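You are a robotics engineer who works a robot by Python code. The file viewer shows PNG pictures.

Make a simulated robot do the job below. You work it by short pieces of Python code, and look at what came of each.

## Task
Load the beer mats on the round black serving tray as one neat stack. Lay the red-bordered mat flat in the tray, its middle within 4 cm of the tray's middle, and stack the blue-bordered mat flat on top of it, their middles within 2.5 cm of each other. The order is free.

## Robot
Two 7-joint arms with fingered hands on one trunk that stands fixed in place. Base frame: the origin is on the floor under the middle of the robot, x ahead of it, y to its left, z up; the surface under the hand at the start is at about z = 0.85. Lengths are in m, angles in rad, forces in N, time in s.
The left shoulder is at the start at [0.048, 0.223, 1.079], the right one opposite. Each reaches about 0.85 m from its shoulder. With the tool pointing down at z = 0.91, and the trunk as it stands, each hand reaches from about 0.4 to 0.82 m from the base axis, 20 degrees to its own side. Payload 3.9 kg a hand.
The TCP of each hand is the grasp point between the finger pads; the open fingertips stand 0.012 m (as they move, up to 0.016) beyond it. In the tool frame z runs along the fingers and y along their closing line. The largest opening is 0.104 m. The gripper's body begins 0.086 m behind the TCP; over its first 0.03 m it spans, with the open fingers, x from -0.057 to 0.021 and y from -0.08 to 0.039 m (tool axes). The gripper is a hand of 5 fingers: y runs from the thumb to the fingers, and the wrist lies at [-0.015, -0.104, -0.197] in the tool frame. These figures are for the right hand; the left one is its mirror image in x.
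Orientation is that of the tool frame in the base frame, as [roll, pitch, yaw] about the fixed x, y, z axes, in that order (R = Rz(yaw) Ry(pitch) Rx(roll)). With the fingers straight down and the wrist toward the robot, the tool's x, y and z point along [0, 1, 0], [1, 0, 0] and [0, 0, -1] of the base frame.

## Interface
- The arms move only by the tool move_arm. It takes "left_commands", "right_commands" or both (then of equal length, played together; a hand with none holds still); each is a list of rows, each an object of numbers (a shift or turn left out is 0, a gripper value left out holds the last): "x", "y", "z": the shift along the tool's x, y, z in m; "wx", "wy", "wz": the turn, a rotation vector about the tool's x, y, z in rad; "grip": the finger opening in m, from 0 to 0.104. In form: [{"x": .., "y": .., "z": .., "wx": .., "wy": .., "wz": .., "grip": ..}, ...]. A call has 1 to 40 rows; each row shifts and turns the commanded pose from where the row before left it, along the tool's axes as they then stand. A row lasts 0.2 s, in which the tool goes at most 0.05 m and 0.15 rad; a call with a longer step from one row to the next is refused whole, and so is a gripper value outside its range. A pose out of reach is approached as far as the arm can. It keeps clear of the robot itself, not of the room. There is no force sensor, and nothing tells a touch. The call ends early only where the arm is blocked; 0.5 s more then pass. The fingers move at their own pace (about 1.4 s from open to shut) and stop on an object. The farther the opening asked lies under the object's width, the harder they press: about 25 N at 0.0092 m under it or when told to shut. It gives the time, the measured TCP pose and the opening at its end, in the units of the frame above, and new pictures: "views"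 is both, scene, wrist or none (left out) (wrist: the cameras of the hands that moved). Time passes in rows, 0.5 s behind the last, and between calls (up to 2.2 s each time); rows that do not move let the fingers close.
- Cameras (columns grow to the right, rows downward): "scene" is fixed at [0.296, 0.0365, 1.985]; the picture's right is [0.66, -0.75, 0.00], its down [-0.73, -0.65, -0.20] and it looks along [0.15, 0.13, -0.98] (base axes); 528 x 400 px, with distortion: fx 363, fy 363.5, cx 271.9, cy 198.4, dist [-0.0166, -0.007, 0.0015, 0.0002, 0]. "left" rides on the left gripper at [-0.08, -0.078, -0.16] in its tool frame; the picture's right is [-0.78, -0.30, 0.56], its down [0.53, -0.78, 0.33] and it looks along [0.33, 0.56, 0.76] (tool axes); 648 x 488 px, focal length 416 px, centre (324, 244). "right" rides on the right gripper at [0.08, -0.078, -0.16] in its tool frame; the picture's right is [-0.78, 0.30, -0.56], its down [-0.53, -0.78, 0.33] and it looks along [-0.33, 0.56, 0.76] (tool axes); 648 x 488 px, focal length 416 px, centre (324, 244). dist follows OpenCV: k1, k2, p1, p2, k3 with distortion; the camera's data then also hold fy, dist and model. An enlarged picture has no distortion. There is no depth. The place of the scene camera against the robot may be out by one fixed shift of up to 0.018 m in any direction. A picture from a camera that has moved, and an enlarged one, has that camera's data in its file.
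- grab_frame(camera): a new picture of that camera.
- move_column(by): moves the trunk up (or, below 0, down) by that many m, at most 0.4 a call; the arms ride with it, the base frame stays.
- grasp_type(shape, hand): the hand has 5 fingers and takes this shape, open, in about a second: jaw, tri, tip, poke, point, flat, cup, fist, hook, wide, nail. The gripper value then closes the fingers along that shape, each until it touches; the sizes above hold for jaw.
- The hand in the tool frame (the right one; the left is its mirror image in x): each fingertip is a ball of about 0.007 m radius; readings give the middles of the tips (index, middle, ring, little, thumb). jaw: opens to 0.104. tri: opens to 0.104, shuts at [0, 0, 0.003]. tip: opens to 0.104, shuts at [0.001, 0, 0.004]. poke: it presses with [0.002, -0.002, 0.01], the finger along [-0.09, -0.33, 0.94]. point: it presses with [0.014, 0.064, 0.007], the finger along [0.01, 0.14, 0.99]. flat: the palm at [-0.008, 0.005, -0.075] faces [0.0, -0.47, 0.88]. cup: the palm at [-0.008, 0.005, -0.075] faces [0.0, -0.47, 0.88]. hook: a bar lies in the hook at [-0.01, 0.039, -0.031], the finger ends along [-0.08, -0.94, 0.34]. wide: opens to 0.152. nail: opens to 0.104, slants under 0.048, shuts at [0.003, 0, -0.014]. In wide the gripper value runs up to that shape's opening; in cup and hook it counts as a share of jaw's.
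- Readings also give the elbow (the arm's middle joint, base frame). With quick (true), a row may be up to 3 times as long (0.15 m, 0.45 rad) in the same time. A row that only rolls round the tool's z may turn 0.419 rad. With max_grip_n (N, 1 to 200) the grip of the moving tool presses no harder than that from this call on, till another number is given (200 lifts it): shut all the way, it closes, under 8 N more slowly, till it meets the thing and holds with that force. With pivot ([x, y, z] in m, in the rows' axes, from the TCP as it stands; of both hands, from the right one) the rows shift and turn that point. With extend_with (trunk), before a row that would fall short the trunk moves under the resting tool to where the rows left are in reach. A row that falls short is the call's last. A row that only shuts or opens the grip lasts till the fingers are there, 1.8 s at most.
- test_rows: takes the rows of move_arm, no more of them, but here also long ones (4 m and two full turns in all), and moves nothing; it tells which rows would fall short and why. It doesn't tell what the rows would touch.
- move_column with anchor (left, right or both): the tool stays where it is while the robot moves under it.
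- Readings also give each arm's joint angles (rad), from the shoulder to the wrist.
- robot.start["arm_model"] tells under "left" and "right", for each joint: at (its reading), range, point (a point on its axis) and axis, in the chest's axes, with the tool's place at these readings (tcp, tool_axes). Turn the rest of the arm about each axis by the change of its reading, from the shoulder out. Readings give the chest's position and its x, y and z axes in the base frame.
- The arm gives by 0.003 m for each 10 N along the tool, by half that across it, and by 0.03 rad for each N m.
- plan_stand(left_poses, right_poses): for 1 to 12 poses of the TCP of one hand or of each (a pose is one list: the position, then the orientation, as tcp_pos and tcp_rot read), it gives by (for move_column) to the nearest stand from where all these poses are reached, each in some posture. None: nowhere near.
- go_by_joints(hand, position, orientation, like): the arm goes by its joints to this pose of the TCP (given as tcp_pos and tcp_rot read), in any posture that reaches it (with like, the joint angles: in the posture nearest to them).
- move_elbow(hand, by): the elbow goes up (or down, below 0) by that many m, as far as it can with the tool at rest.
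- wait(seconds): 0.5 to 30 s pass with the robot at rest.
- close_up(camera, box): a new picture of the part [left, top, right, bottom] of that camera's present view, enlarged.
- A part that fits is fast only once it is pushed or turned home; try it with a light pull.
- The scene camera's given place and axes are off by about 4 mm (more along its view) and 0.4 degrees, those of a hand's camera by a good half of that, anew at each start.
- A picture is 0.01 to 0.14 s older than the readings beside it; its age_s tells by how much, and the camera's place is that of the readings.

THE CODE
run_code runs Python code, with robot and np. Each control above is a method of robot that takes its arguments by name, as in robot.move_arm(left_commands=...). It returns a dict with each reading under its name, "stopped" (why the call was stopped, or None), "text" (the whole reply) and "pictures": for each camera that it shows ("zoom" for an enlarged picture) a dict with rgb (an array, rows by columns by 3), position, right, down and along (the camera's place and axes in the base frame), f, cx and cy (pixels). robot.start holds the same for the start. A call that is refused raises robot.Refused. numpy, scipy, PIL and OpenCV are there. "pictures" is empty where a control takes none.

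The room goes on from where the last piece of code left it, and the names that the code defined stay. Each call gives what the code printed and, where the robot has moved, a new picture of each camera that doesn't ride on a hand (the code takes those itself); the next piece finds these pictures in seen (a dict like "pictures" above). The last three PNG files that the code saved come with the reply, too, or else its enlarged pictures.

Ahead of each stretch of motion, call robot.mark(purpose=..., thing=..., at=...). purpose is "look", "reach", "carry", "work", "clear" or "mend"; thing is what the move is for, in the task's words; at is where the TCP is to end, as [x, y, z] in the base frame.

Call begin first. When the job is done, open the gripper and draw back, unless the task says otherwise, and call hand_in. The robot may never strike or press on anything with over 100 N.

Request:
begin()

```text
The code runs in /workdir/runs/start0.
time_s: 0.0
left_tcp_pos: [0.247, 0.3594, 1.0935]
left_tcp_rot: [3.141, -0.002, 1.57]
left_width: 0.1034
left_shape: jaw
left_fingertips: [[-0.006, 0.0588, 0.0036], [0.0111, 0.0584, 0.0037], [0.028, 0.0601, -0.0004], [0.0429, 0.0573, -0.0188], [-0.0001, -0.0585, 0.0019]]
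left_joint angles: [1.339, 2.039, -0.328, 2.361, 2.042, -1.484, 0.564]
left_elbow: [-0.0783, 0.5205, 1.145]
right_tcp_pos: [0.4306, 0.0709, 1.0581]
right_tcp_rot: [3.141, 0.003, 1.571]
right_width: 0.1033
right_shape: jaw
right_fingertips: [[0.0063, 0.0583, 0.003], [-0.0108, 0.0586, 0.0041], [-0.028, 0.0593, -0.0004], [-0.0435, 0.0573, -0.0185], [-0.0001, -0.0593, 0.0023]]
right_joint angles: [2.283, 0.141, -1.585, 1.772, -1.639, 1.559, -1.51]
right_elbow: [0.3218, -0.2459, 1.2597]
trunk travel left (down, up): [-0.2, 0.191]
chest position: [0.008, 0.0012, 1.0833]
chest axes: [[0.9914, -0.0005, -0.1312], [0.0002, 1.0, -0.002], [0.1312, 0.0019, 0.9913]]
at 0 s; pictures: scene
```

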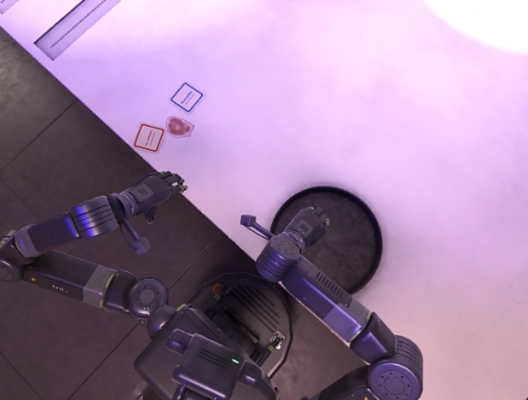

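```python
import json
print({k:(v if k!='pictures' else None) for k,v in robot.start.items() if k not in('text',)})
p=robot.start['pictures']['scene']
print({k:v for k,v in p.items() if k!='rgb'})
from PIL import Image
z=robot.close_up(camera='scene', box=[120,70,220,170])
print(z['text'])
z1=z['pictures']['zoom']; print({k:v for k,v in z1.items() if k!='rgb'}, z1['rgb'].shape)
Image.fromarray(z1['rgb']).save('z1.png')
z=robot.close_up(camera='scene', box=[250,165,400,315])
z2=z['pictures']['zoom']
Image.fromarray(z2['rgb']).save('z2.png')
Image.fromarray(p['rgb']).resize((1320,1000),Image.LANCZOS).save('s.png')
```

```text
{'stopped': None, 'time_s': 0.0, 'left_tcp_pos': [0.247, 0.3594, 1.0935], 'left_tcp_rot': [3.141, -0.002, 1.57], 'left_width': 0.1034, 'left_shape': 'jaw', 'left_fingertips': [[-0.006, 0.0588, 0.0036], [0.0111, 0.0584, 0.0037], [0.028, 0.0601, -0.0004], [0.0429, 0.0573, -0.0188], [-0.0001, -0.0585, 0.0019]], 'left_joint angles': [1.339, 2.039, -0.328, 2.361, 2.042, -1.484, 0.564], 'left_elbow': [-0.0783, 0.5205, 1.145], 'right_tcp_pos': [0.4306, 0.0709, 1.0581], 'right_tcp_rot': [3.141, 0.003, 1.571], 'right_width': 0.1033, 'right_shape': 'jaw', 'right_fingertips': [[0.0063, 0.0583, 0.003], [-0.0108, 0.0586, 0.0041], [-0.028, 0.0593, -0.0004], [-0.0435, 0.0573, -0.0185], [-0.0001, -0.0593, 0.0023]], 'right_joint angles': [2.283, 0.141, -1.585, 1.772, -1.639, 1.559, -1.51], 'right_elbow': [0.3218, -0.2459, 1.2597], 'trunk travel left (down, up)': [-0.2, 0.191], 'chest position': [0.008, 0.0012, 1.0833], 'chest axes': [[0.9914, -0.0005, -0.1312], [0.0002, 1.0, -0.002], [0.1312, 0.0019, 0.9913]], 'pictures': None, 'arm_model': {'left': {'at': [1.33884, 2.03837, -0.32777, 2.36213, 2.04169, -1.48283, 0.56392], 'range': [[-1.15192, 2.96706], [-0.40143, 2.56563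], [-2.56563, 2.56563], [0.03491, 2.51327], [-2.86234, 2.86234], [-2.00713, 2.00713], [-3.00197, 3.00197]], 'point': [[0.0399, 0.1514, 0.0009], [0.0399, 0.2209, 0.001], [-0.0032, 0.3086, 0.0114], [-0.0939, 0.5161, 0.0527], [-0.029, 0.479, 0.1173], [0.1071, 0.3693, 0.2255], [0.1457, 0.3694, 0.1863]], 'axis': [[0.0003, -1.0, -0.002], [0.2299, -0.0019, 0.9732], [0.4389, -0.8923, -0.1054], [0.7483, 0.4279, -0.5068], [-0.6618, 0.5338, -0.5264], [-0.3799, -0.8441, -0.3784], [-0.702, -0.0033, 0.7122]], 'slides': [False, False, False, False, False, False, False], 'tcp': [0.2367, 0.3551, 0.0437], 'tool_axes': [[-0.0008, 1.0, 0.0038], [0.9913, 0.0003, 0.132], [0.132, 0.0039, -0.9912]]}, 'right': {'at': [2.28237, 0.14085, -1.58563, 1.77116, -1.63886, 1.55928, -1.51006], 'range': [[-1.15192, 2.96706], [-0.40143, 2.56563], [-2.56563, 2.56563], [0.03491, 2.51327], [-2.86234, 2.86234], [-2.00713, 2.00713], [-3.00197, 3.00197]], 'point': [[0.04, -0.1557, 0.0003], [0.04, -0.2252, 0.0002], [0.1137, -0.2391, 0.0637], [0.288, -0.2518, 0.2135], [0.2997, -0.154, 0.2219], [0.2923, 0.0513, 0.2121], [0.3309, 0.0514, 0.1728]], 'axis': [[0.0003, -1.0, -0.002], [0.653, 0.0017, -0.7573], [0.7499, -0.1415, 0.6463], [-0.6514, 0.013, 0.7586], [-0.0358, 0.9982, -0.0479], [-0.7118, -0.0591, -0.6999], [0.701, 0.0025, -0.7132]], 'slides': [False, False, False, False, False, False, False], 'tcp': [0.4216, 0.0669, 0.0302], 'tool_axes': [[-0.0006, 1.0, 0.003], [0.9914, 0.0002, 0.1306], [0.1306, 0.003, -0.9914]]}}}
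{'position': array([0.296 , 0.0365, 1.985 ]), 'right': array([ 0.6636, -0.7481,  0.    ]), 'down': array([-0.7328, -0.65  , -0.2013]), 'along': array([ 0.1506,  0.1336, -0.9795]), 'f': 363.0, 'cx': 271.9, 'cy': 198.4, 'fy': 363.5, 'dist': array([-0.0166, -0.007 ,  0.0015,  0.0002,  0.    ]), 'model': 'radial', 'age_s': 0.081}
3.96 times; it has an f, cx and cy of its own
{'position': array([0.296 , 0.0365, 1.985 ]), 'right': array([ 0.6636, -0.7481,  0.    ]), 'down': array([-0.7328, -0.65  , -0.2013]), 'along': array([ 0.1506,  0.1336, -0.9795]), 'f': 1436.3, 'cx': 669.4, 'cy': 511.6, 'age_s': 0.081} (399, 528, 3)
at 0 s; pictures: z1.png, z2.png, s.png
```

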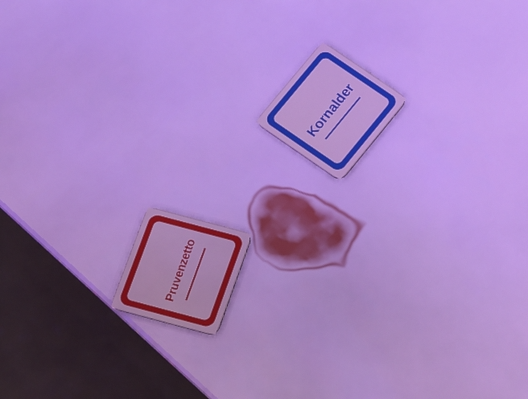

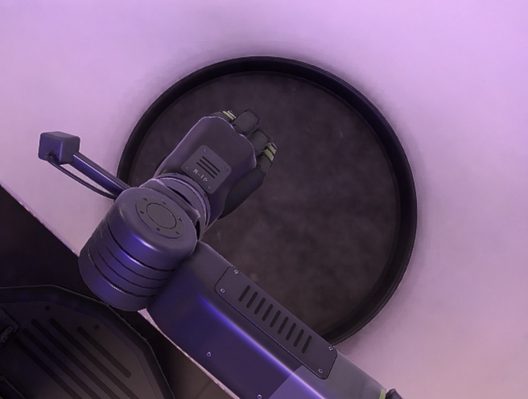

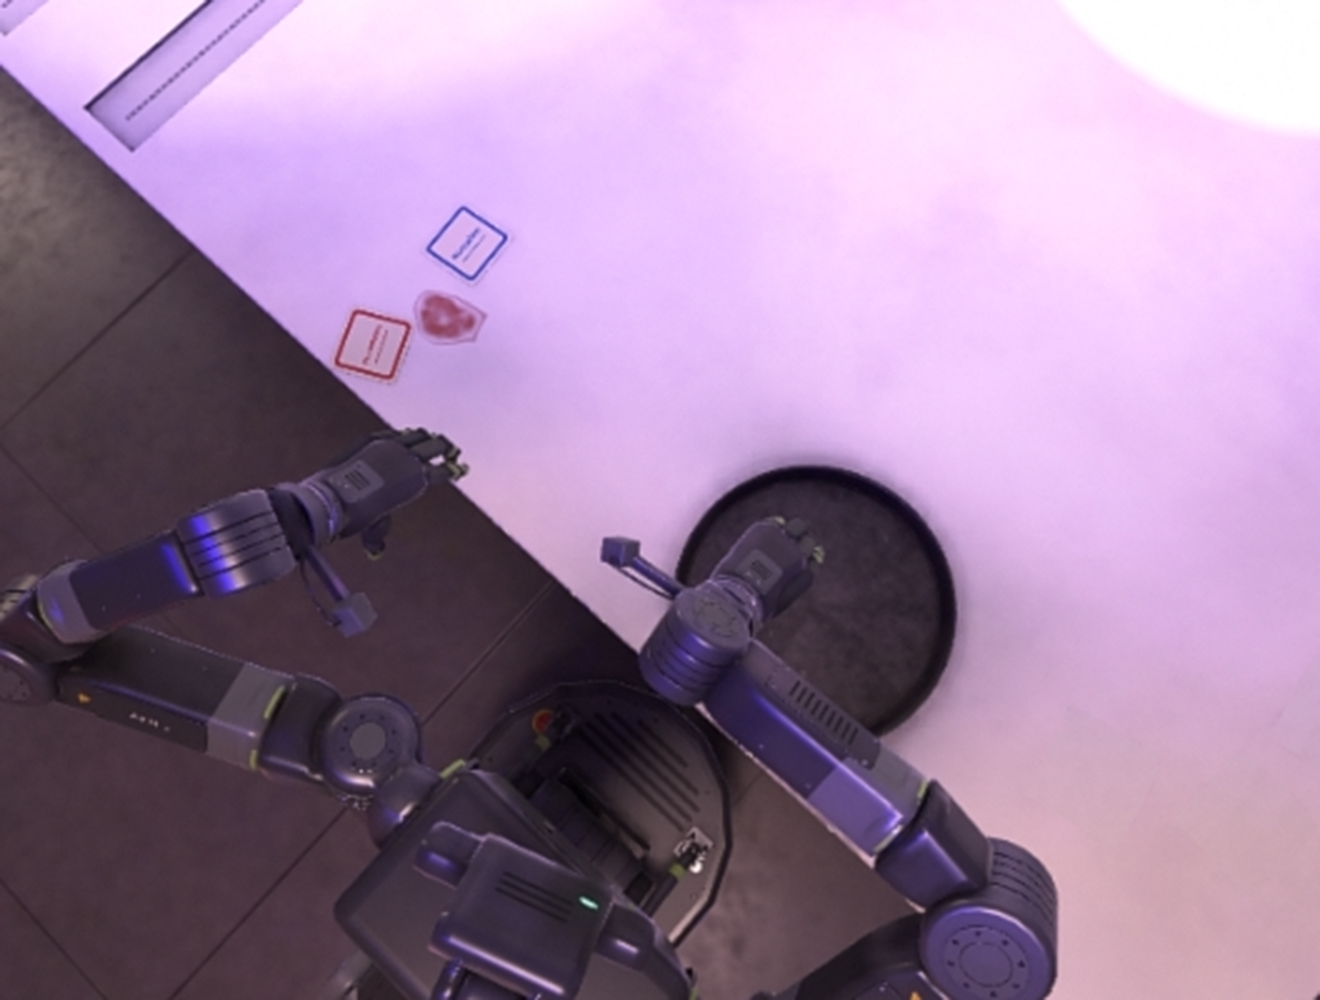

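```python
import cv2
from scipy.spatial.transform import Rotation as Rot
def ray(p,u,v):
    if 'dist' in p and p.get('dist') is not None:
        K=np.array([[p['f'],0,p['cx']],[0,p.get('fy',p['f']),p['cy']],[0,0,1]])
        x,y=cv2.undistortPoints(np.array([[[u,v]]],float),K,np.array(p['dist']))[0,0]
    else:
        x=(u-p['cx'])/p['f']; y=(v-p['cy'])/p.get('fy',p['f'])
    d=np.array(p['right'])*x+np.array(p['down'])*y+np.array(p['along'])
    return d/np.linalg.norm(d)
def onz(p,u,v,z=0.85):
    d=ray(p,u,v); o=np.array(p['position'])
    return o+d*(z-o[2])/d[2]
def proj(p,P):
    q=np.array(P)-np.array(p['position'])
    c=np.array([q@p['right'],q@p['down'],q@p['along']])
    if 'dist' in p and p.get('dist') is not None:
        K=np.array([[p['f'],0,p['cx']],[0,p.get('fy',p['f']),p['cy']],[0,0,1]])
        return cv2.projectPoints(c[None],np.zeros(3),np.zeros(3),K,np.array(p['dist']))[0][0,0]
    return np.array([p['cx']+p['f']*c[0]/c[2],p['cy']+p['f']*c[1]/c[2]])
np.set_printoptions(precision=4,suppress=True)
red=[(148,207),(252,232),(217,336),(111,308)]
blue=[(326,42),(408,100),(340,181),(257,123)]
for nm,c in (('red',red),('blue',blue)):
    P=np.array([onz(z1,*q) for q in c]); print(nm,P,P.mean(0),[np.linalg.norm(P[i]-P[(i+1)%4]) for i in range(4)],[np.degrees(np.arctan2(*(P[(i+1)%4]-P[i])[[1,0]])) for i in range(4)])
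print('edge',onz(z1,0,202),onz(z1,207,399), onz(p,0,27),onz(p,255,260))
print('stain',[onz(z1,*q) for q in [(250,215),(270,186),(363,222),(345,266),(280,269)]])
tr=[(118,175),(150,108),(200,70),(265,56),(340,75),(395,130),(417,205),(400,280),(345,340)]
for zz in (0.85,0.875):
    P=np.array([onz(z2,*q,zz) for q in tr])
    A=np.c_[2*P[:,:2],np.ones(len(P))]; s=np.linalg.lstsq(A,(P[:,:2]**2).sum(1),rcond=None)[0]
    print(zz,s[:2],np.sqrt(s[2]+s[0]**2+s[1]**2))
for c in ('left','right'):
    r=robot.grab_frame(camera=c); q=r['pictures'][c]; globals()['h0'+c]=q
    print({k:v for k,v in q.items() if k!='rgb'})
    Image.fromarray(q['rgb']).save(c+'.png')
```

```text
red [[0.3749 0.6944 0.85  ]
 [0.4172 0.6129 0.85  ]
 [0.3331 0.5698 0.85  ]
 [0.2918 0.6531 0.85  ]] [0.3542 0.6325 0.85  ] [np.float64(0.09182007327692354), np.float64(0.09452404461675355), np.float64(0.0928812754031491), np.float64(0.09279908935360168)] [np.float64(-62.56255287861191), np.float64(-152.89110795375436), np.float64(116.36589672708008), np.float64(26.457562867425914)]
blue [[0.5836 0.6886 0.85  ]
 [0.5913 0.598  0.85  ]
 [0.4992 0.5896 0.85  ]
 [0.4903 0.6798 0.85  ]] [0.5411 0.639  0.85  ] [np.float64(0.09098080851545537), np.float64(0.09244629794861343), np.float64(0.0905538186253108), np.float64(0.0937731172894084)] [np.float64(-85.16024056861953), np.float64(-174.82571731002926), np.float64(95.67708316873792), np.float64(5.436359205582895)]
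edge [0.2951 0.7911 0.85  ] [0.2894 0.5375 0.85  ] [0.2919 1.3473 0.85  ] [0.291  0.1018 0.85  ]
stain [array([0.4269, 0.6249, 0.85  ]), array([0.4567, 0.6308, 0.85  ]), array([0.4855, 0.5494, 0.85  ]), array([0.4474, 0.5333, 0.85  ]), array([0.4094, 0.5721, 0.85  ])]
0.85 [ 0.4817 -0.0253] 0.17686488858433808
0.875 [ 0.4776 -0.0239] 0.1729691861926117
{'position': array([0.1707, 0.2795, 1.2536]), 'right': array([-0.2945, -0.7766, -0.557 ]), 'down': array([-0.7767,  0.5341, -0.3339]), 'along': array([ 0.5567,  0.3342, -0.7605]), 'f': 415.8, 'cx': 324.0, 'cy': 244.0, 'age_s': 0.049}
{'position': array([0.3522, 0.1514, 1.2161]), 'right': array([ 0.2964, -0.776 ,  0.5567]), 'down': array([-0.7765, -0.5352, -0.3326]), 'along': array([ 0.5561, -0.3337, -0.7611]), 'f': 415.8, 'cx': 324.0, 'cy': 244.0, 'age_s': 0.043}
at 0 s; pictures: left.png, right.png
```

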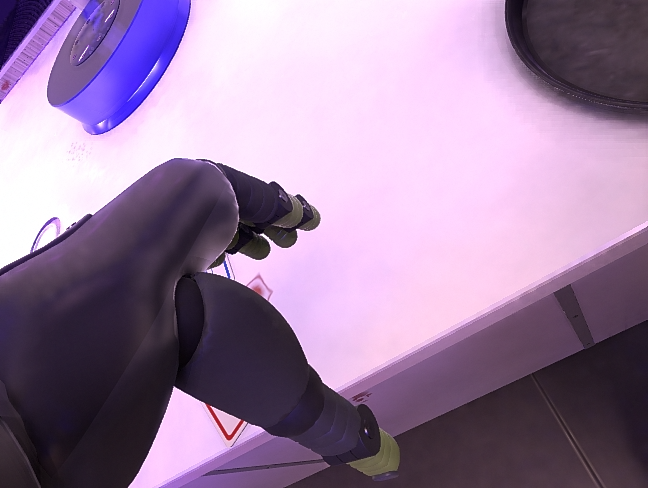

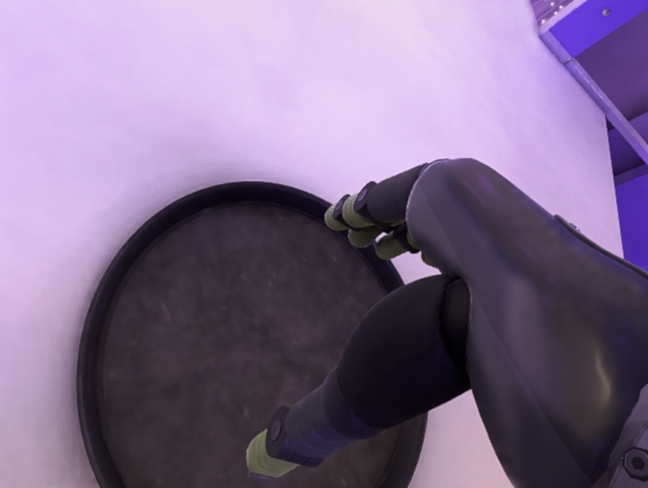

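```python
def zoom(cam,box,name):
    r=robot.close_up(camera=cam, box=list(box)); q=r['pictures']['zoom']
    Image.fromarray(q['rgb']).save(name); return q
a=zoom('left',[185,385,293,466],'a.png')
b=zoom('left',[310,390,430,488],'b.png')
c=zoom('left',[200,170,340,280],'c.png')
```

```text
at 0 s; pictures: a.png, b.png, c.png
```

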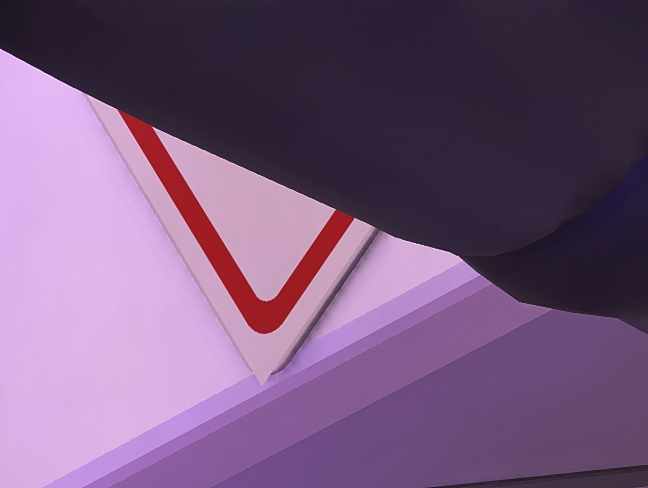

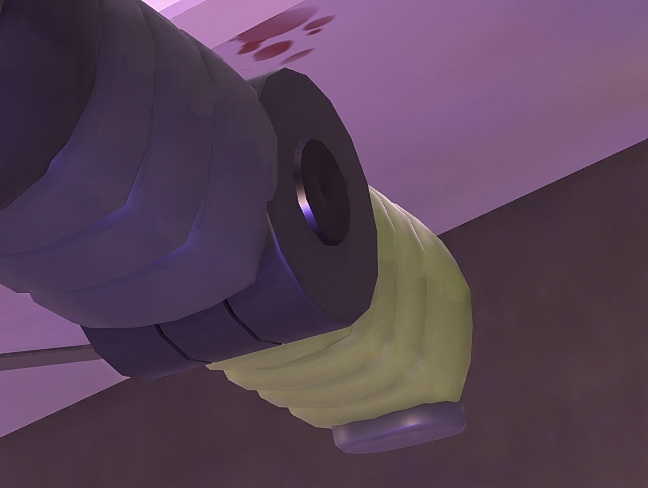

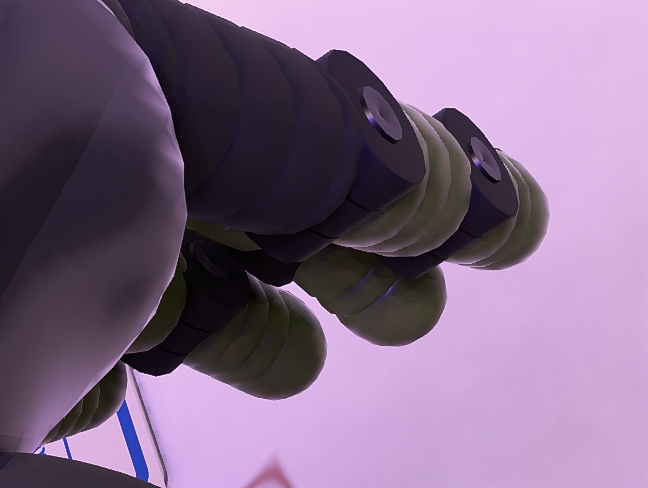

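```python
def tri(obs):
    A=np.zeros((3,3));bb=np.zeros(3)
    for p_,u,v in obs:
        d=ray(p_,u,v);M=np.eye(3)-np.outer(d,d);A+=M;bb+=M@np.array(p_['position'])
    X=np.linalg.solve(A,bb)
    return X,[np.linalg.norm(np.cross(ray(p_,u,v),X-p_['position'])) for p_,u,v in obs]
s1=zoom('scene',[106,105,194,171],'s1.png')
s2=zoom('scene',[143,65,231,131],'s2.png')
print(onz(a,263,385), onz(a,265,334))
print(tri([(a,263,385),(z1,111,308)]))
for q in [(45,487),(82,487),(108,487),(213,487),(460,257),(472,268),(487,278),(550,310)]:
    d=ray(a,*q); o=a['position']; print(q,onz(a,*q), 'z at x=.29', (o+d*(0.29-o[0])/d[0]))
e=zoom('left',[480,200,648,420],'e.png')
```

```text
[0.2927 0.6718 0.85  ] [0.3017 0.6691 0.85  ]
(array([0.2881, 0.6424, 0.8761]), [np.float64(0.004837647297308713), np.float64(0.004837647297308585)])
(45, 487) [0.2951 0.7373 0.85  ] z at x=.29 [0.29   0.7184 0.8666]
(82, 487) [0.2915 0.7264 0.85  ] z at x=.29 [0.29   0.7208 0.855 ]
(108, 487) [0.289  0.7188 0.85  ] z at x=.29 [0.29   0.7225 0.8466]
(213, 487) [0.2793 0.6895 0.85  ] z at x=.29 [0.29   0.7299 0.8102]
(460, 257) [0.2969 0.6156 0.85  ] z at x=.29 [0.29   0.5973 0.872 ]
(472, 268) [0.2939 0.6132 0.85  ] z at x=.29 [0.29   0.6027 0.8627]
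(487, 278) [0.2908 0.6101 0.85  ] z at x=.29 [0.29   0.6079 0.8527]
(550, 310) [0.28  0.597 0.85 ] z at x=.29 [0.29   0.6261 0.813 ]
at 0 s; pictures: s1.png, s2.png, e.png
```

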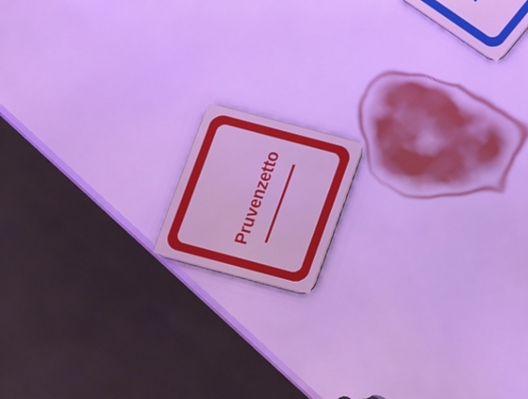

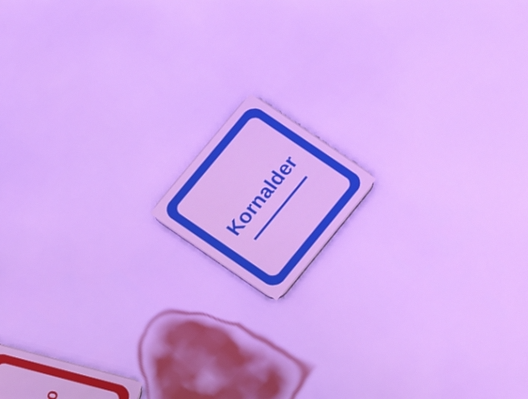

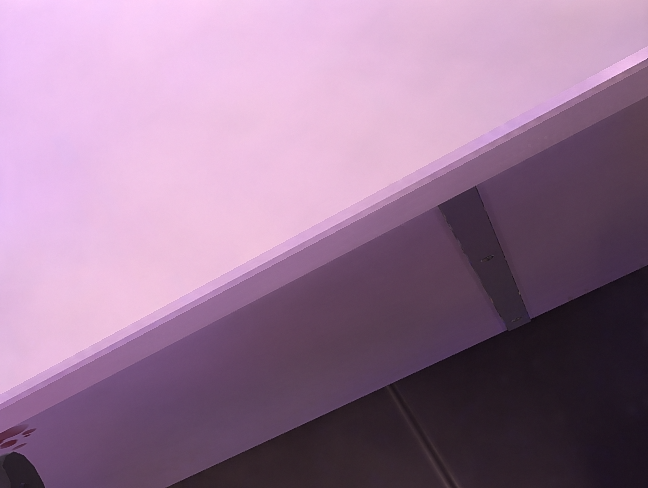

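```python
t1=zoom('right',[60,165,460,488],'t1.png')
t2=zoom('left',[490,0,648,125],'t2.png')
im=t1['rgb'].astype(float); Image.fromarray(np.clip((im/255)**0.5*255*1.3,0,255).astype('uint8')).resize((1296,976),Image.LANCZOS).save('t1.png')
im=t2['rgb'].astype(float); Image.fromarray(np.clip((im/255)**0.5*255*1.3,0,255).astype('uint8')).resize((1296,976),Image.LANCZOS).save('t2.png')
im=z2['rgb'].astype(float); Image.fromarray(np.clip((im/255)**0.5*255*1.3,0,255).astype('uint8')).resize((1056,798),Image.LANCZOS).save('t3.png')
print(t1['rgb'].shape,t2['rgb'].shape)
```

```text
(488, 648, 3) (488, 648, 3)
at 0 s; pictures: t1.png, t2.png, t3.png
```

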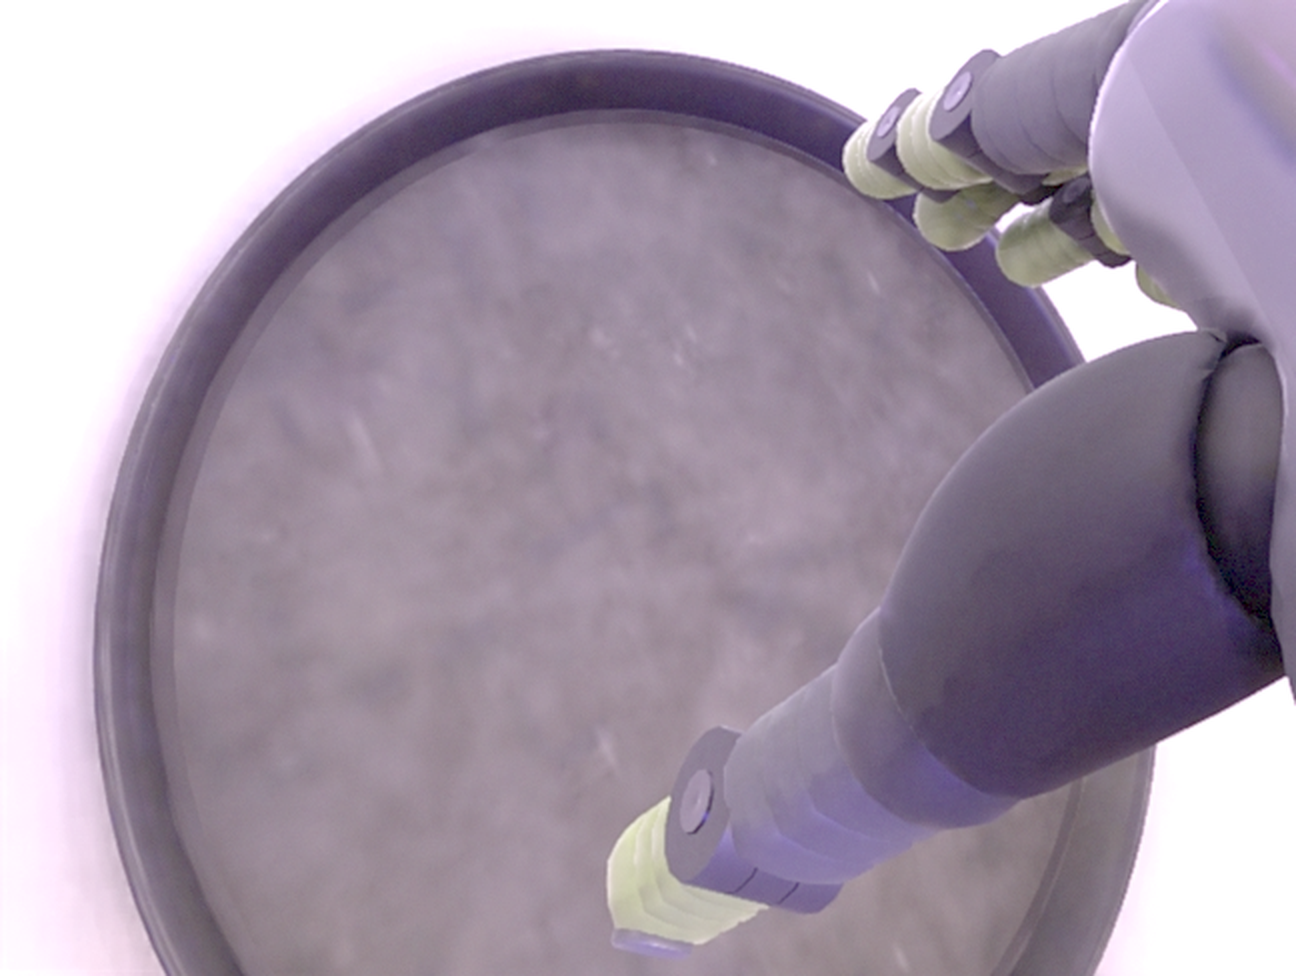

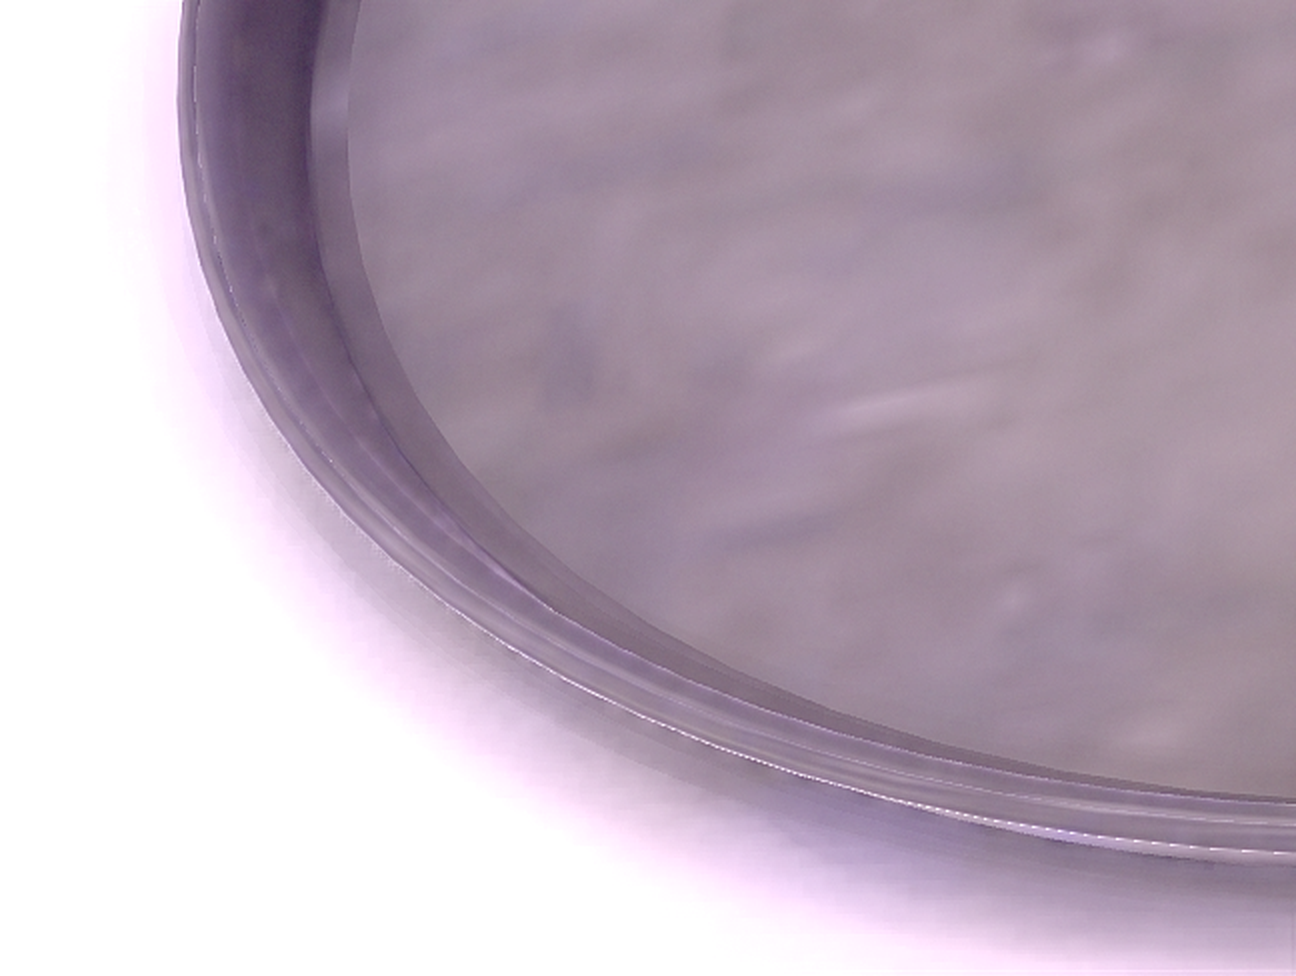

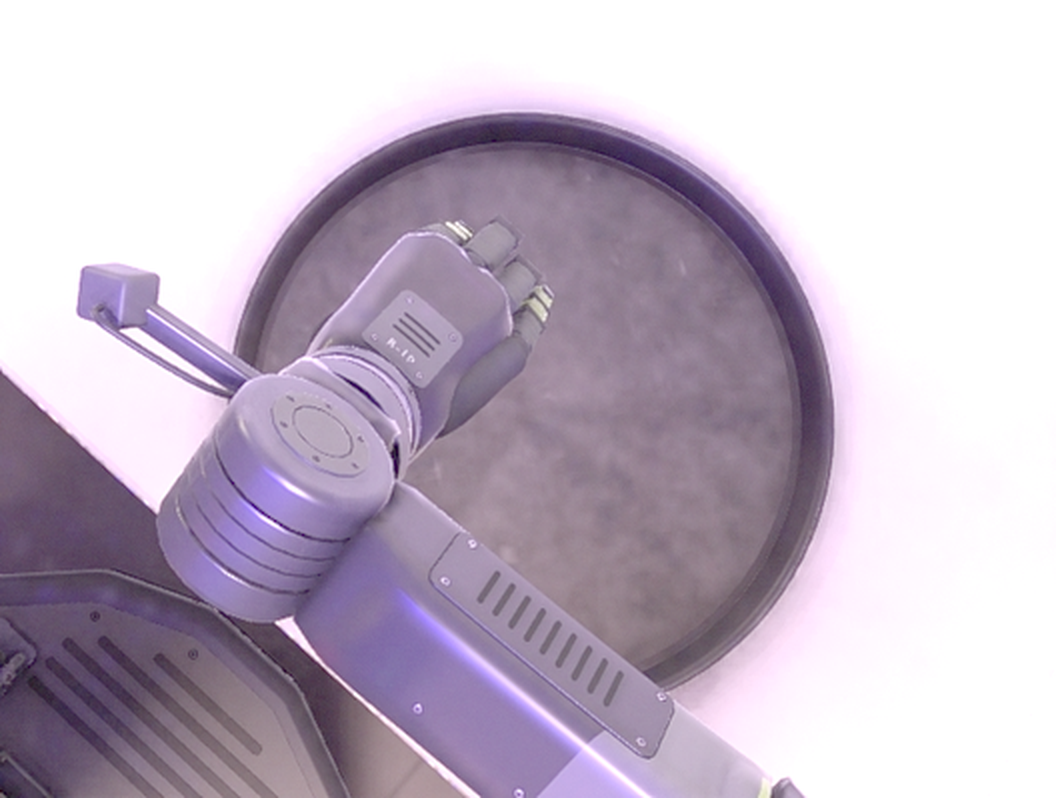

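```python
from scipy.optimize import least_squares
def h(pts): return [((u+0.5)/2-0.5,(v+0.5)/2-0.5) for u,v in pts]
rimR=h([(165,975),(115,800),(94,650),(115,480),(180,322),(300,176),(450,78),(620,48),(760,70),(860,118),(1075,348),(1152,760),(1130,880),(1092,972)])
rimL=h([(181,0),(178,100),(192,240),(240,370),(330,500),(450,610),(600,703),(800,778),(1000,826),(1290,858)])
flR=h([(243,972),(190,800),(174,650),(195,480),(255,325),(350,212),(480,146),(620,123),(740,138),(840,185),(960,295),(1020,390),(1068,800),(1040,900),(1005,972)])
flL=h([(360,0),(348,130),(362,260),(410,385),(500,505),(620,605),(800,697),(1000,758),(1200,790)])
rimS=h([(236,350),(262,270),(320,190),(400,138),(530,111),(650,136),(750,205),(812,305),(834,420),(812,540),(750,630),(680,685)])
flS=h([(275,345),(330,225),(400,177),(520,150),(630,172),(720,240),(775,330),(794,430),(770,530),(720,605),(650,660)])
def fit(obs):
    def res(x):
        return np.concatenate([[np.hypot(*(onz(p_,u,v,x[3])[:2]-x[:2]))-x[2] for u,v in pts] for p_,pts in obs])
    s=least_squares(res,[0.48,-0.02,0.17,0.86]); return s.x,np.abs(s.fun).max()
print('rim',fit([(t1,rimR),(t2,rimL)]))
print('floor',fit([(t1,flR),(t2,flL)]))
print('rim R only',fit([(t1,rimR)]))
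for nm,pts,zz in(('rim',rimS,0.875),('fl',flS,0.855)):
    P=np.array([onz(z2,*q,zz) for q in pts]); A=np.c_[2*P[:,:2],np.ones(len(P))]; s=np.linalg.lstsq(A,(P[:,:2]**2).sum(1),rcond=None)[0]
    print(nm,s[:2],np.sqrt(s[2]+s[0]**2+s[1]**2))
print(tri([(t1,*h([(358,440)])[0]),(t2,*h([(890,405)])[0])]))
print(tri([(t1,*h([(265,537)])[0]),(t2,*h([(1015,600)])[0])]))
# thumb joint
def pose(r,hand='left'):
    return np.array(r[hand+'_tcp_pos']),Rot.from_euler('xyz',r[hand+'_tcp_rot']).as_matrix()
P0,R0=pose(robot.start)
def ontoolx(p_,u,v,x,P,R):
    o=R.T@(np.array(p_['position'])-P); d=R.T@ray(p_,u,v); return o+d*(x-o[0])/d[0]
print('thumb IP',ontoolx(b,322,190,-0.010,P0,R0),'nail',ontoolx(b,400,425,0,P0,R0))
print('index DIP',ontoolx(c,485,158,-0.014,P0,R0),'PIP',ontoolx(c,380,113,-0.015,P0,R0))
```

```text
rim (array([ 0.4796, -0.0081,  0.1729,  0.8778]), np.float64(0.0013376337658654869))
floor (array([ 0.4753, -0.0052,  0.153 ,  0.8659]), np.float64(0.002701823373793072))
rim R only (array([0.3522, 0.1514, 0.    , 1.2161]), np.float64(2.2423985756761114e-09))
rim [ 0.4776 -0.023 ] 0.1733914946962081
fl [ 0.4765 -0.0235] 0.15503093904302934
(array([0.4612, 0.1103, 0.8636]), [np.float64(0.00015889004555199842), np.float64(0.00015889004555187896)])
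(array([0.4284, 0.1176, 0.8616]), [np.float64(0.00018268532051961484), np.float64(0.00018268532051945327)])
thumb IP [-0.01   -0.0503 -0.0206] nail [ 0.     -0.0638 -0.0011]
index DIP [-0.014   0.0564 -0.014 ] PIP [-0.015   0.0493 -0.0365]
at 0 s; pictures: none, as the robot has not moved
```

```python
from scipy.interpolate import PchipInterpolator
def ori(psi,phi):
    a_,f_=np.radians(psi),np.radians(phi)
    zz=np.array([np.cos(f_)*np.cos(a_),np.cos(f_)*np.sin(a_),-np.sin(f_)])
    yy=np.array([np.sin(f_)*np.cos(a_),np.sin(f_)*np.sin(a_),np.cos(f_)])
    return np.c_[np.cross(yy,zz),yy,zz]
cmd={'left':pose(robot.start,'left'),'right':pose(robot.start,'right')}
def rows_from(P,R,poses):
    rows=[]
    for q in poses:
        P2,R2=np.array(q[0]),q[1]
        d=R.T@(P2-P); w=Rot.from_matrix(R.T@R2).as_rotvec()
        row=dict(x=float(d[0]),y=float(d[1]),z=float(d[2]),wx=float(w[0]),wy=float(w[1]),wz=float(w[2]))
        if len(q)>2 and q[2] is not None: row['grip']=float(np.clip(q[2],0,0.104))
        rows.append(row); P,R=P2,R2
    return rows
def path(keys,v=0.04,w=0.13,n=None,ease=True):
    # keys: [x,y,z,psi,phi,grip]; smooth through them, eased at the ends
    K=np.array(keys,float)
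    seg=[max(np.linalg.norm(K[i+1,:3]-K[i,:3])/v,np.linalg.norm(Rot.from_matrix(ori(*K[i,3:5]).T@ori(*K[i+1,3:5])).as_rotvec())/w,1e-3) for i in range(len(K)-1)]
    T=np.r_[0,np.cumsum(seg)]; f=PchipInterpolator(T,K,axis=0)
    tt=np.linspace(0,T[-1],600); D=f(tt)
    c=[max(np.linalg.norm(D[i+1,:3]-D[i,:3])/v,np.radians(np.hypot(*(D[i+1,3:5]-D[i,3:5])))/w,1e-9) for i in range(len(D)-1)]
    C=np.r_[0,np.cumsum(c)]
    N=n or int(np.ceil(C[-1]+(1.8 if ease else 0)))
    sp=np.ones(N)
    if ease and N>=4: sp[0]=sp[-1]=0.35; sp[1]=sp[-2]=0.75
    s=np.cumsum(sp)/sp.sum()*C[-1]
    return f(np.interp(s,C,tt))
def toposes(A): return [(q[:3],ori(q[3],q[4]),q[5]) for q in A]
def show(r,hand='left'):
    P,R=pose(r,hand); Pc,Rc=cmd[hand]
    print(hand,'t',r['time_s'],'stopped',r['stopped'],'P',P,'err',P-Pc,'rot err',Rot.from_matrix(Rc.T@R).as_rotvec(),'w',r[hand+'_width'])
    print(' tips',r[hand+'_fingertips']); print(' joints',r[hand+'_joint angles'],'elbow',r[hand+'_elbow'],'chest',r.get('chest position'))
seq=[[0.36,0.652,0.90,26.5,90],[0.36,0.652,0.862,26.5,90],[0.32,0.64,0.862,26.5,90],[0.28,0.63,0.87,26.5,50],[0.275,0.63,0.86,26.5,15],[0.29,0.6,0.96,20,30],[0.40,0.25,0.98,-20,45],[0.47,0.0,0.92,-45,45],[0.445,0.03,0.88,-45,70],[0.45,0.1,1.0,-30,85],[0.55,0.655,0.9,26,90],[0.55,0.655,0.862,26,90],[0.5,0.715,0.862,26,90],[0.32,0.715,0.862,26,90],[0.275,0.70,0.86,26,15]]
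rows=rows_from(*cmd['left'],[(np.array(q[:3]),ori(*q[3:5])) for q in seq])
print(robot.test_rows(left_commands=rows[:6])['text'])
rr=rows_from(*cmd['right'],[(np.array([0.40,-0.30,1.08]),ori(0,90))])
print(robot.test_rows(right_commands=rr)['text'])
print(robot.test_rows(left_commands=rows)['text'])
```

```text
every row is in reach
left fingertips at the last pose, as now bent (base frame): [[0.323, 0.604, 1.009], [0.318, 0.62, 1.01], [0.31, 0.635, 1.013], [0.288, 0.643, 1.02], [0.265, 0.589, 0.909]]
every row is in reach
right fingertips at the last pose, as now bent (base frame): [[0.457, -0.295, 1.075], [0.458, -0.312, 1.074], [0.458, -0.329, 1.078], [0.456, -0.344, 1.097], [0.34, -0.301, 1.076]]
left hand would fall short: row 7, 8, 9, 10, 11 (row 7: joint 4 at its end (1 is at the shoulder); short by 0.167 m and 0.332 rad; another posture of the arm reaches the last pose; with extend_with the robot looks for a place from which the rows are in reach)
left fingertips at the last pose, as now bent (base frame): [[0.295, 0.701, 0.916], [0.288, 0.717, 0.917], [0.278, 0.73, 0.919], [0.254, 0.735, 0.921], [0.264, 0.692, 0.803]]
at 0 s; pictures: scene
```

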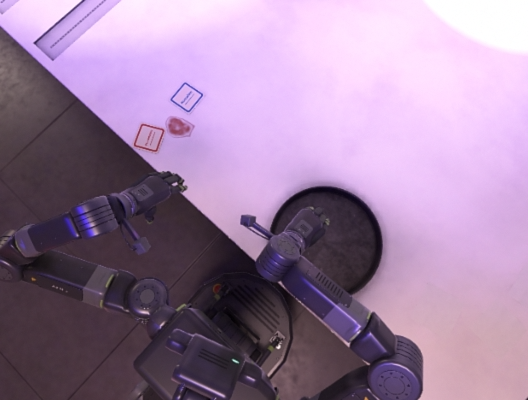

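```python
def tst(seq,start=None):
    rows=rows_from(*(start or cmd['left']),[(np.array(q[:3]),ori(*q[3:5])) for q in seq])
    r=robot.test_rows(left_commands=rows); print(r['text'].split('\n')[0]); return r
for psi in(-45,-60,-80):
    seq=[[0.36,0.652,0.90,26.5,90],[0.36,0.652,0.862,26.5,90],[0.32,0.64,0.862,26.5,90],[0.28,0.63,0.87,26.5,50],[0.275,0.63,0.86,26.5,15],[0.30,0.62,0.93,18,25],[0.38,0.54,0.97,0,38],[0.47,0.28,0.97,psi*0.6,45],[0.475,0.0,0.92,psi,45],[0.455,0.03,0.875,psi,70],[0.48,0.15,0.98,psi*0.7,85],[0.55,0.655,0.9,26,90],[0.55,0.655,0.862,26,90],[0.5,0.715,0.862,26,90],[0.32,0.715,0.862,26,90],[0.275,0.70,0.86,26,15]]
    r=tst(seq)
print({k:v for k,v in r.items() if k!='pictures'})
```

```text
left hand would fall short: row 6, 7, 8 (row 6: joint 7 at its end (1 is at the shoulder); short by 0.014 m and 0.052 rad; another posture of the arm reaches the last pose; with extend_with the robot looks for a place from which the rows are in reach)
left hand would fall short: row 6, 7, 8, 9, 16 (row 6: joint 7 at its end (1 is at the shoulder); short by 0.014 m and 0.052 rad; another posture of the arm reaches the last pose; with extend_with the robot looks for a place from which the rows are in reach)
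left hand would fall short: row 6, 7, 8, 9, 10, 11, 12 (row 6: joint 7 at its end (1 is at the shoulder); short by 0.014 m and 0.052 rad; another posture of the arm reaches the last pose; with extend_with the robot looks for a place from which the rows are in reach)
{'stopped': None, 'text': 'left hand would fall short: row 6, 7, 8, 9, 10, 11, 12 (row 6: joint 7 at its end (1 is at the shoulder); short by 0.014 m and 0.052 rad; another posture of the arm reaches the last pose; with extend_with the robot looks for a place from which the rows are in reach)\nleft fingertips at the last pose, as now bent (base frame): [[0.295, 0.701, 0.916], [0.289, 0.717, 0.917], [0.278, 0.73, 0.919], [0.254, 0.736, 0.921], [0.264, 0.693, 0.803]]', 'left hand would fall short': 'row 6, 7, 8, 9, 10, 11, 12 (row 6: joint 7 at its end (1 is at the shoulder); short by 0.014 m and 0.052 rad; another posture of the arm reaches the last pose; with extend_with the robot looks for a place from which the rows are in reach)', 'left fingertips at the last pose, as now bent (base frame)': [[0.295, 0.701, 0.916], [0.289, 0.717, 0.917], [0.278, 0.73, 0.919], [0.254, 0.736, 0.921], [0.264, 0.693, 0.803]]}
at 0 s; pictures: scene
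```

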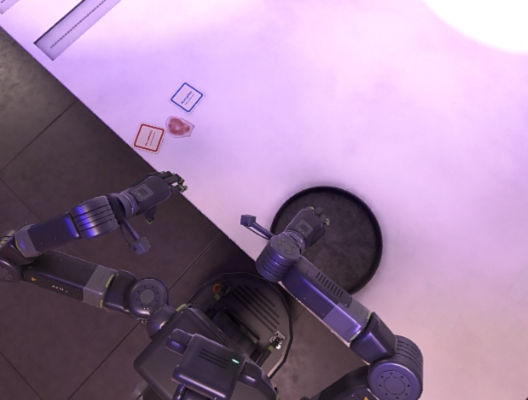

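```python
AM=robot.start['arm_model']['left']
at=np.array(AM['at']); rng=np.array(AM['range']); pts=np.array(AM['point']); axs=np.array(AM['axis']); axs/=np.linalg.norm(axs,axis=1)[:,None]
chP=np.array(robot.start['chest position']); chR=np.array(robot.start['chest axes']).T
def fk(q,chP=chP,chR=chR):
    R=np.eye(3); t=np.zeros(3); J=[]; A=[]
    for i in range(7):
        J.append(chP+chR@(R@pts[i]+t)); A.append(chR@R@axs[i])
        Ri=Rot.from_rotvec(axs[i]*(q[i]-at[i])).as_matrix()
        t=R@(pts[i]-Ri@pts[i])+t; R=R@Ri
    return chP+chR@(R@np.array(AM['tcp'])+t), chR@R@np.array(AM['tool_axes']).T, np.array(J), np.array(A)
print(fk(at)[:3])
def ik(P,R,q0,it=60,mid=0.0):
    q=np.array(q0,float)
    for _ in range(it):
        p_,r_,J,A=fk(q)
        e=np.r_[P-p_,Rot.from_matrix(R@r_.T).as_rotvec()]
        if np.linalg.norm(e)<1e-4: break
        Jm=np.r_[np.cross(A,p_-J).T,A.T]
        dq=Jm.T@np.linalg.solve(Jm@Jm.T+1e-5*np.eye(6),e)
        dq*=min(1,0.2/np.abs(dq).max())
        q=np.clip(q+dq,rng[:,0],rng[:,1])
    return q,np.linalg.norm(e)
def sim(seq,q0=at,start=[0.247,0.3594,1.0935,0,90],pr=True):
    q=np.array(q0); prev=np.array(start,float)
    for k in seq:
        k=np.array(k[:5],float)
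        for s in np.linspace(0,1,16)[1:]:
            x=prev+(k-prev)*s; q,e=ik(x[:3],ori(*x[3:5]),q)
        prev=k; J=fk(q)[2]
        if pr: print(k,'q',q.round(2),'e %.3f'%e,'elb',J[3].round(2),'wr',J[5].round(2))
    return q
sim(seq)
```

```text
(array([0.2485, 0.3563, 1.0949]), array([[-0.0001,  1.0001,  0.0008],
       [ 1.    ,  0.0001,  0.002 ],
       [ 0.0019,  0.0008, -0.9999]]), array([[ 0.0477,  0.1526,  1.0787],
       [ 0.0477,  0.2221,  1.0786],
       [ 0.0064,  0.3098,  1.0944],
       [-0.0781,  0.5174,  1.1468],
       [-0.0053,  0.4804,  1.2024],
       [ 0.1438,  0.3709,  1.292 ],
       [ 0.177 ,  0.3709,  1.2481]]))
[ 0.36   0.652  0.9   26.5   90.   ] q [ 1.33  1.9  -1.27  1.68  1.48 -0.88  0.34] e 0.000 elb [-0.03  0.54  1.12] wr [0.26 0.62 1.1 ]
[ 0.36   0.652  0.862 26.5   90.   ] q [ 1.3   1.89 -1.37  1.68  1.45 -0.76  0.37] e 0.000 elb [-0.03  0.54  1.12] wr [0.26 0.62 1.06]
[ 0.32   0.64   0.862 26.5   90.   ] q [ 1.3   2.01 -1.42  1.81  1.46 -0.71  0.38] e 0.000 elb [-0.06  0.53  1.13] wr [0.22 0.61 1.06]
[ 0.28  0.63  0.87 26.5  50.  ] q [ 2.03  2.5  -2.03  2.08  0.49 -0.18  0.74] e 0.000 elb [-0.19  0.43  0.99] wr [0.09 0.55 0.95]
[ 0.275  0.63   0.86  26.5   15.   ] q [ 2.24  2.55 -2.44  1.81  1.02  0.76 -0.05] e 0.000 elb [-0.17  0.42  0.93] wr [0.07 0.55 0.81]
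[ 0.3   0.62  0.93 18.   25.  ] q [ 1.97  2.44 -2.14  1.98  1.12  0.48  0.1 ] e 0.000 elb [-0.18  0.45  1.01] wr [0.08 0.57 0.92]
[ 0.38  0.54  0.97  0.   38.  ] q [ 1.59  2.19 -1.76  2.06  1.06  0.29  0.41] e 0.000 elb [-0.13  0.5   1.09] wr [0.16 0.56 1.01]
[  0.47   0.28   0.97 -48.    45.  ] q [ 0.76  1.62 -0.8   2.01  0.01  0.42  1.46] e 0.000 elb [0.06 0.55 1.09] wr [0.34 0.45 1.04]
[  0.475   0.      0.92  -80.     45.   ] q [ 1.16  0.8  -1.15  1.83 -0.84  0.52  2.05] e 0.000 elb [0.26 0.44 0.96] wr [0.45 0.21 0.99]
[  0.455   0.03    0.875 -80.     70.   ] q [ 1.54  0.84 -1.54  1.91 -1.22  0.61  2.56] e 0.000 elb [0.28 0.45 1.04] wr [0.44 0.2  1.02]
[  0.48   0.15   0.98 -56.    85.  ] q [ 2.32  0.96 -2.06  1.94 -1.15  0.75  3.  ] e 0.003 elb [0.22 0.48 1.19] wr [0.42 0.26 1.17]
[ 0.55   0.655  0.9   26.    90.   ] q [ 2.37  1.14 -2.57  1.03 -1.27  0.71  3.  ] e 0.369 elb [0.17 0.52 1.16] wr [0.46 0.62 1.11]
[ 0.55   0.655  0.862 26.    90.   ] q [ 2.29  1.14 -2.57  1.04 -1.25  0.62  3.  ] e 0.383 elb [0.18 0.52 1.15] wr [0.46 0.61 1.08]
[ 0.5    0.715  0.862 26.    90.   ] q [ 2.3   1.27 -2.57  0.94 -1.16  0.68  3.  ] e 0.113 elb [0.14 0.53 1.12] wr [0.4  0.68 1.06]
[ 0.32   0.715  0.862 26.    90.   ] q [ 2.95  2.12 -2.13  1.48 -2.12  1.42  2.99] e 0.000 elb [0.01 0.51 0.93] wr [0.22 0.68 1.06]
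[ 0.275  0.7    0.86  26.    15.   ] q [ 2.46  2.57 -2.29  1.55  0.53  0.65  0.44] e 0.004 elb [-0.14  0.41  0.89] wr [0.07 0.62 0.81]
at 0 s; pictures: none, as the robot has not moved
```

```python
def tq(seq,start=None):
    rows=rows_from(*(start or cmd['left']),[(np.array(q[:3]),ori(*q[3:5])) for q in seq])
    r=robot.test_rows(left_commands=rows); return r['text'].split('\n')[0][:130]
for pp in (40,26,10,0,-15):
  for ph in (15,28):
    for psi in(-35,-55):
        seq=[[0.36,0.652,0.90,26.5,90],[0.36,0.652,0.862,26.5,90],[0.32,0.64,0.862,pp,90],[0.28,0.63,0.87,pp,55],[0.275,0.63,0.86,pp,ph],[0.31,0.62,0.93,pp-8,35],[0.40,0.54,0.97,min(0,pp-10),45],[0.49,0.28,0.97,psi*0.7,48],[0.475,0.0,0.92,psi,48],[0.455,0.03,0.875,psi,72],[0.48,0.15,0.96,psi*0.7,85],[0.55,0.655,0.9,26,90],[0.55,0.655,0.862,26,90],[0.5,0.715,0.862,26,90],[0.32,0.715,0.862,pp,90],[0.275,0.70,0.86,pp,ph],[0.31,0.68,0.93,pp-8,35],[0.40,0.54,0.97,min(0,pp-10),45],[0.49,0.28,0.97,psi*0.7,48],[0.475,0.0,0.92,psi,48]]
        try: print(pp,ph,psi,tq(seq))
        except robot.Refused as ex: print(pp,ph,psi,'ref',ex)
```

```text
40 15 -35 every row is in reach
40 15 -55 every row is in reach
40 28 -35 every row is in reach
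40 28 -55 every row is in reach
26 15 -35 left hand would fall short: row 5, 7, 8 (row 5: joint 2 at its end (1 is at the shoulder); short by 0.008 m and 0.524 rad; another
26 15 -55 left hand would fall short: row 5, 7, 8, 16, 17 (row 5: joint 2 at its end (1 is at the shoulder); short by 0.008 m and 0.524 rad;
26 28 -35 left hand would fall short: row 6, 7, 8 (row 6: joint 7 at its end (1 is at the shoulder); short by 0.006 m and 0.017 rad; another
26 28 -55 left hand would fall short: row 6, 7, 8, 16 (row 6: joint 7 at its end (1 is at the shoulder); short by 0.006 m and 0.017 rad; ano
10 15 -35 left hand would fall short: row 5, 6, 9, 10, 11, 12, 16, 20 (row 5: joint 2, 5 at its end (1 is at the shoulder); short by 0.007 m
10 15 -55 left hand would fall short: row 5, 6, 11, 12, 13, 14, 15, 16, 17, 18, 19 (row 5: joint 2, 5 at its end (1 is at the shoulder); sho
10 28 -35 left hand would fall short: row 5, 10, 11, 12, 20 (row 5: joint 2, 5 at its end (1 is at the shoulder); short by 0.005 m and 0.157
10 28 -55 left hand would fall short: row 5 (row 5: joint 2, 5 at its end (1 is at the shoulder); short by 0.005 m and 0.157 rad; another po
0 15 -35 left hand would fall short: row 5, 9, 10, 11, 12, 20 (row 5: joint 2, 5 at its end (1 is at the shoulder); short by 0.004 m and 0.
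0 15 -55 left hand would fall short: row 5, 11, 12, 13, 14, 15, 16, 17 (row 5: joint 2, 5 at its end (1 is at the shoulder); short by 0.004
0 28 -35 left hand would fall short: row 9, 10, 11, 12, 20 (row 9: joint 2, 5 at its end (1 is at the shoulder); short by 0.014 m and 0.0 r
0 28 -55 left hand would fall short: row 11, 12, 13, 14, 15, 16, 17 (row 11: joint 3, 5 at its end (1 is at the shoulder); short by 0.138 m
-15 15 -35 every row is in reach
-15 15 -55 left hand would fall short: row 11, 12, 13, 14, 15, 16 (row 11: joint 3, 5 at its end (1 is at the shoulder); short by 0.137 m and
-15 28 -35 every row is in reach
-15 28 -55 left hand would fall short: row 11, 12, 13, 14, 15, 16 (row 11: joint 3, 5 at its end (1 is at the shoulder); short by 0.138 m and
at 0 s; pictures: scene
```

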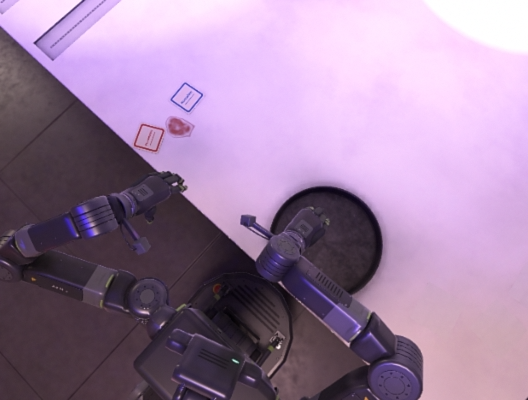

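```python
def go(A,hand='left',other=None,**kw):
    ps=toposes(A) if isinstance(A,np.ndarray) else A
    rows=rows_from(*cmd[hand],ps)
    args={hand+'_commands':rows}
    if other is not None:
        po=toposes(other); args['right_commands']=rows_from(*cmd['right'],po)
    r=robot.move_arm(**args,**kw)
    cmd[hand]=(np.array(ps[-1][0]),ps[-1][1])
    if other is not None: cmd['right']=(np.array(po[-1][0]),po[-1][1])
    show(r,hand)
    if r['stopped'] or 'short' in r['text']: print(r['text'])
    return r
red_c=np.array([0.355,0.649]); u40=np.array([np.cos(np.radians(40)),np.sin(np.radians(40))])
tg=red_c+0.010*u40
A=path([[*cmd['left'][0],0,90,0.104],[0.325,0.56,0.985,27,90,0.05],[*tg,0.895,40,90,0.036]],v=0.045)
B=path([[*cmd['right'][0],0,90,0.104],[0.40,-0.30,1.08,0,90,0.104]],n=len(A))
print(len(A),np.linalg.norm(np.diff(A[:,:3],axis=0),axis=1).max(),np.linalg.norm(np.diff(B[:,:3],axis=0),axis=1).max())
robot.mark(purpose='reach',thing='red-bordered mat',at=[float(tg[0]),float(tg[1]),0.895])
r=go(A,other=B,views='wrist'); show(r,'right')
h1=r['pictures']['left']; Image.fromarray(h1['rgb']).save('l.png')
```

```text
11 0.04114709338053072 0.040522167729586486
left t 3.4 stopped None P [0.3648 0.6555 0.8981] err [0.0021 0.0001 0.0031] rot err [0.0036 0.     0.0019] w 0.0354
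 tips [[-0.0058, 0.0252, 0.0039], [0.0112, 0.0253, 0.0038], [0.0272, 0.0265, 0.0003], [0.0427, 0.0275, -0.0126], [0.0, -0.0257, 0.0029]]
 joints [1.157, 1.888, -1.131, 1.73, 1.309, -0.939, 0.723] elbow [-0.0182, 0.5428, 1.129] chest [0.0082, 0.0, 1.0827]
right t 3.4 stopped None P [ 0.3974 -0.3001  1.0769] err [-0.0026 -0.0001 -0.0031] rot err [-0.0006 -0.003  -0.0002] w 0.1033
 tips [[0.0063, 0.0583, 0.003], [-0.0108, 0.0586, 0.0041], [-0.028, 0.0593, -0.0004], [-0.0435, 0.0573, -0.0185], [-0.0001, -0.0593, 0.0023]]
 joints [2.33, 1.307, -1.508, 2.175, -1.552, 1.611, -2.276] elbow [0.1344, -0.5345, 1.1388] chest [0.0082, 0.0, 1.0827]
at 3 s; pictures: scene, l.png
```

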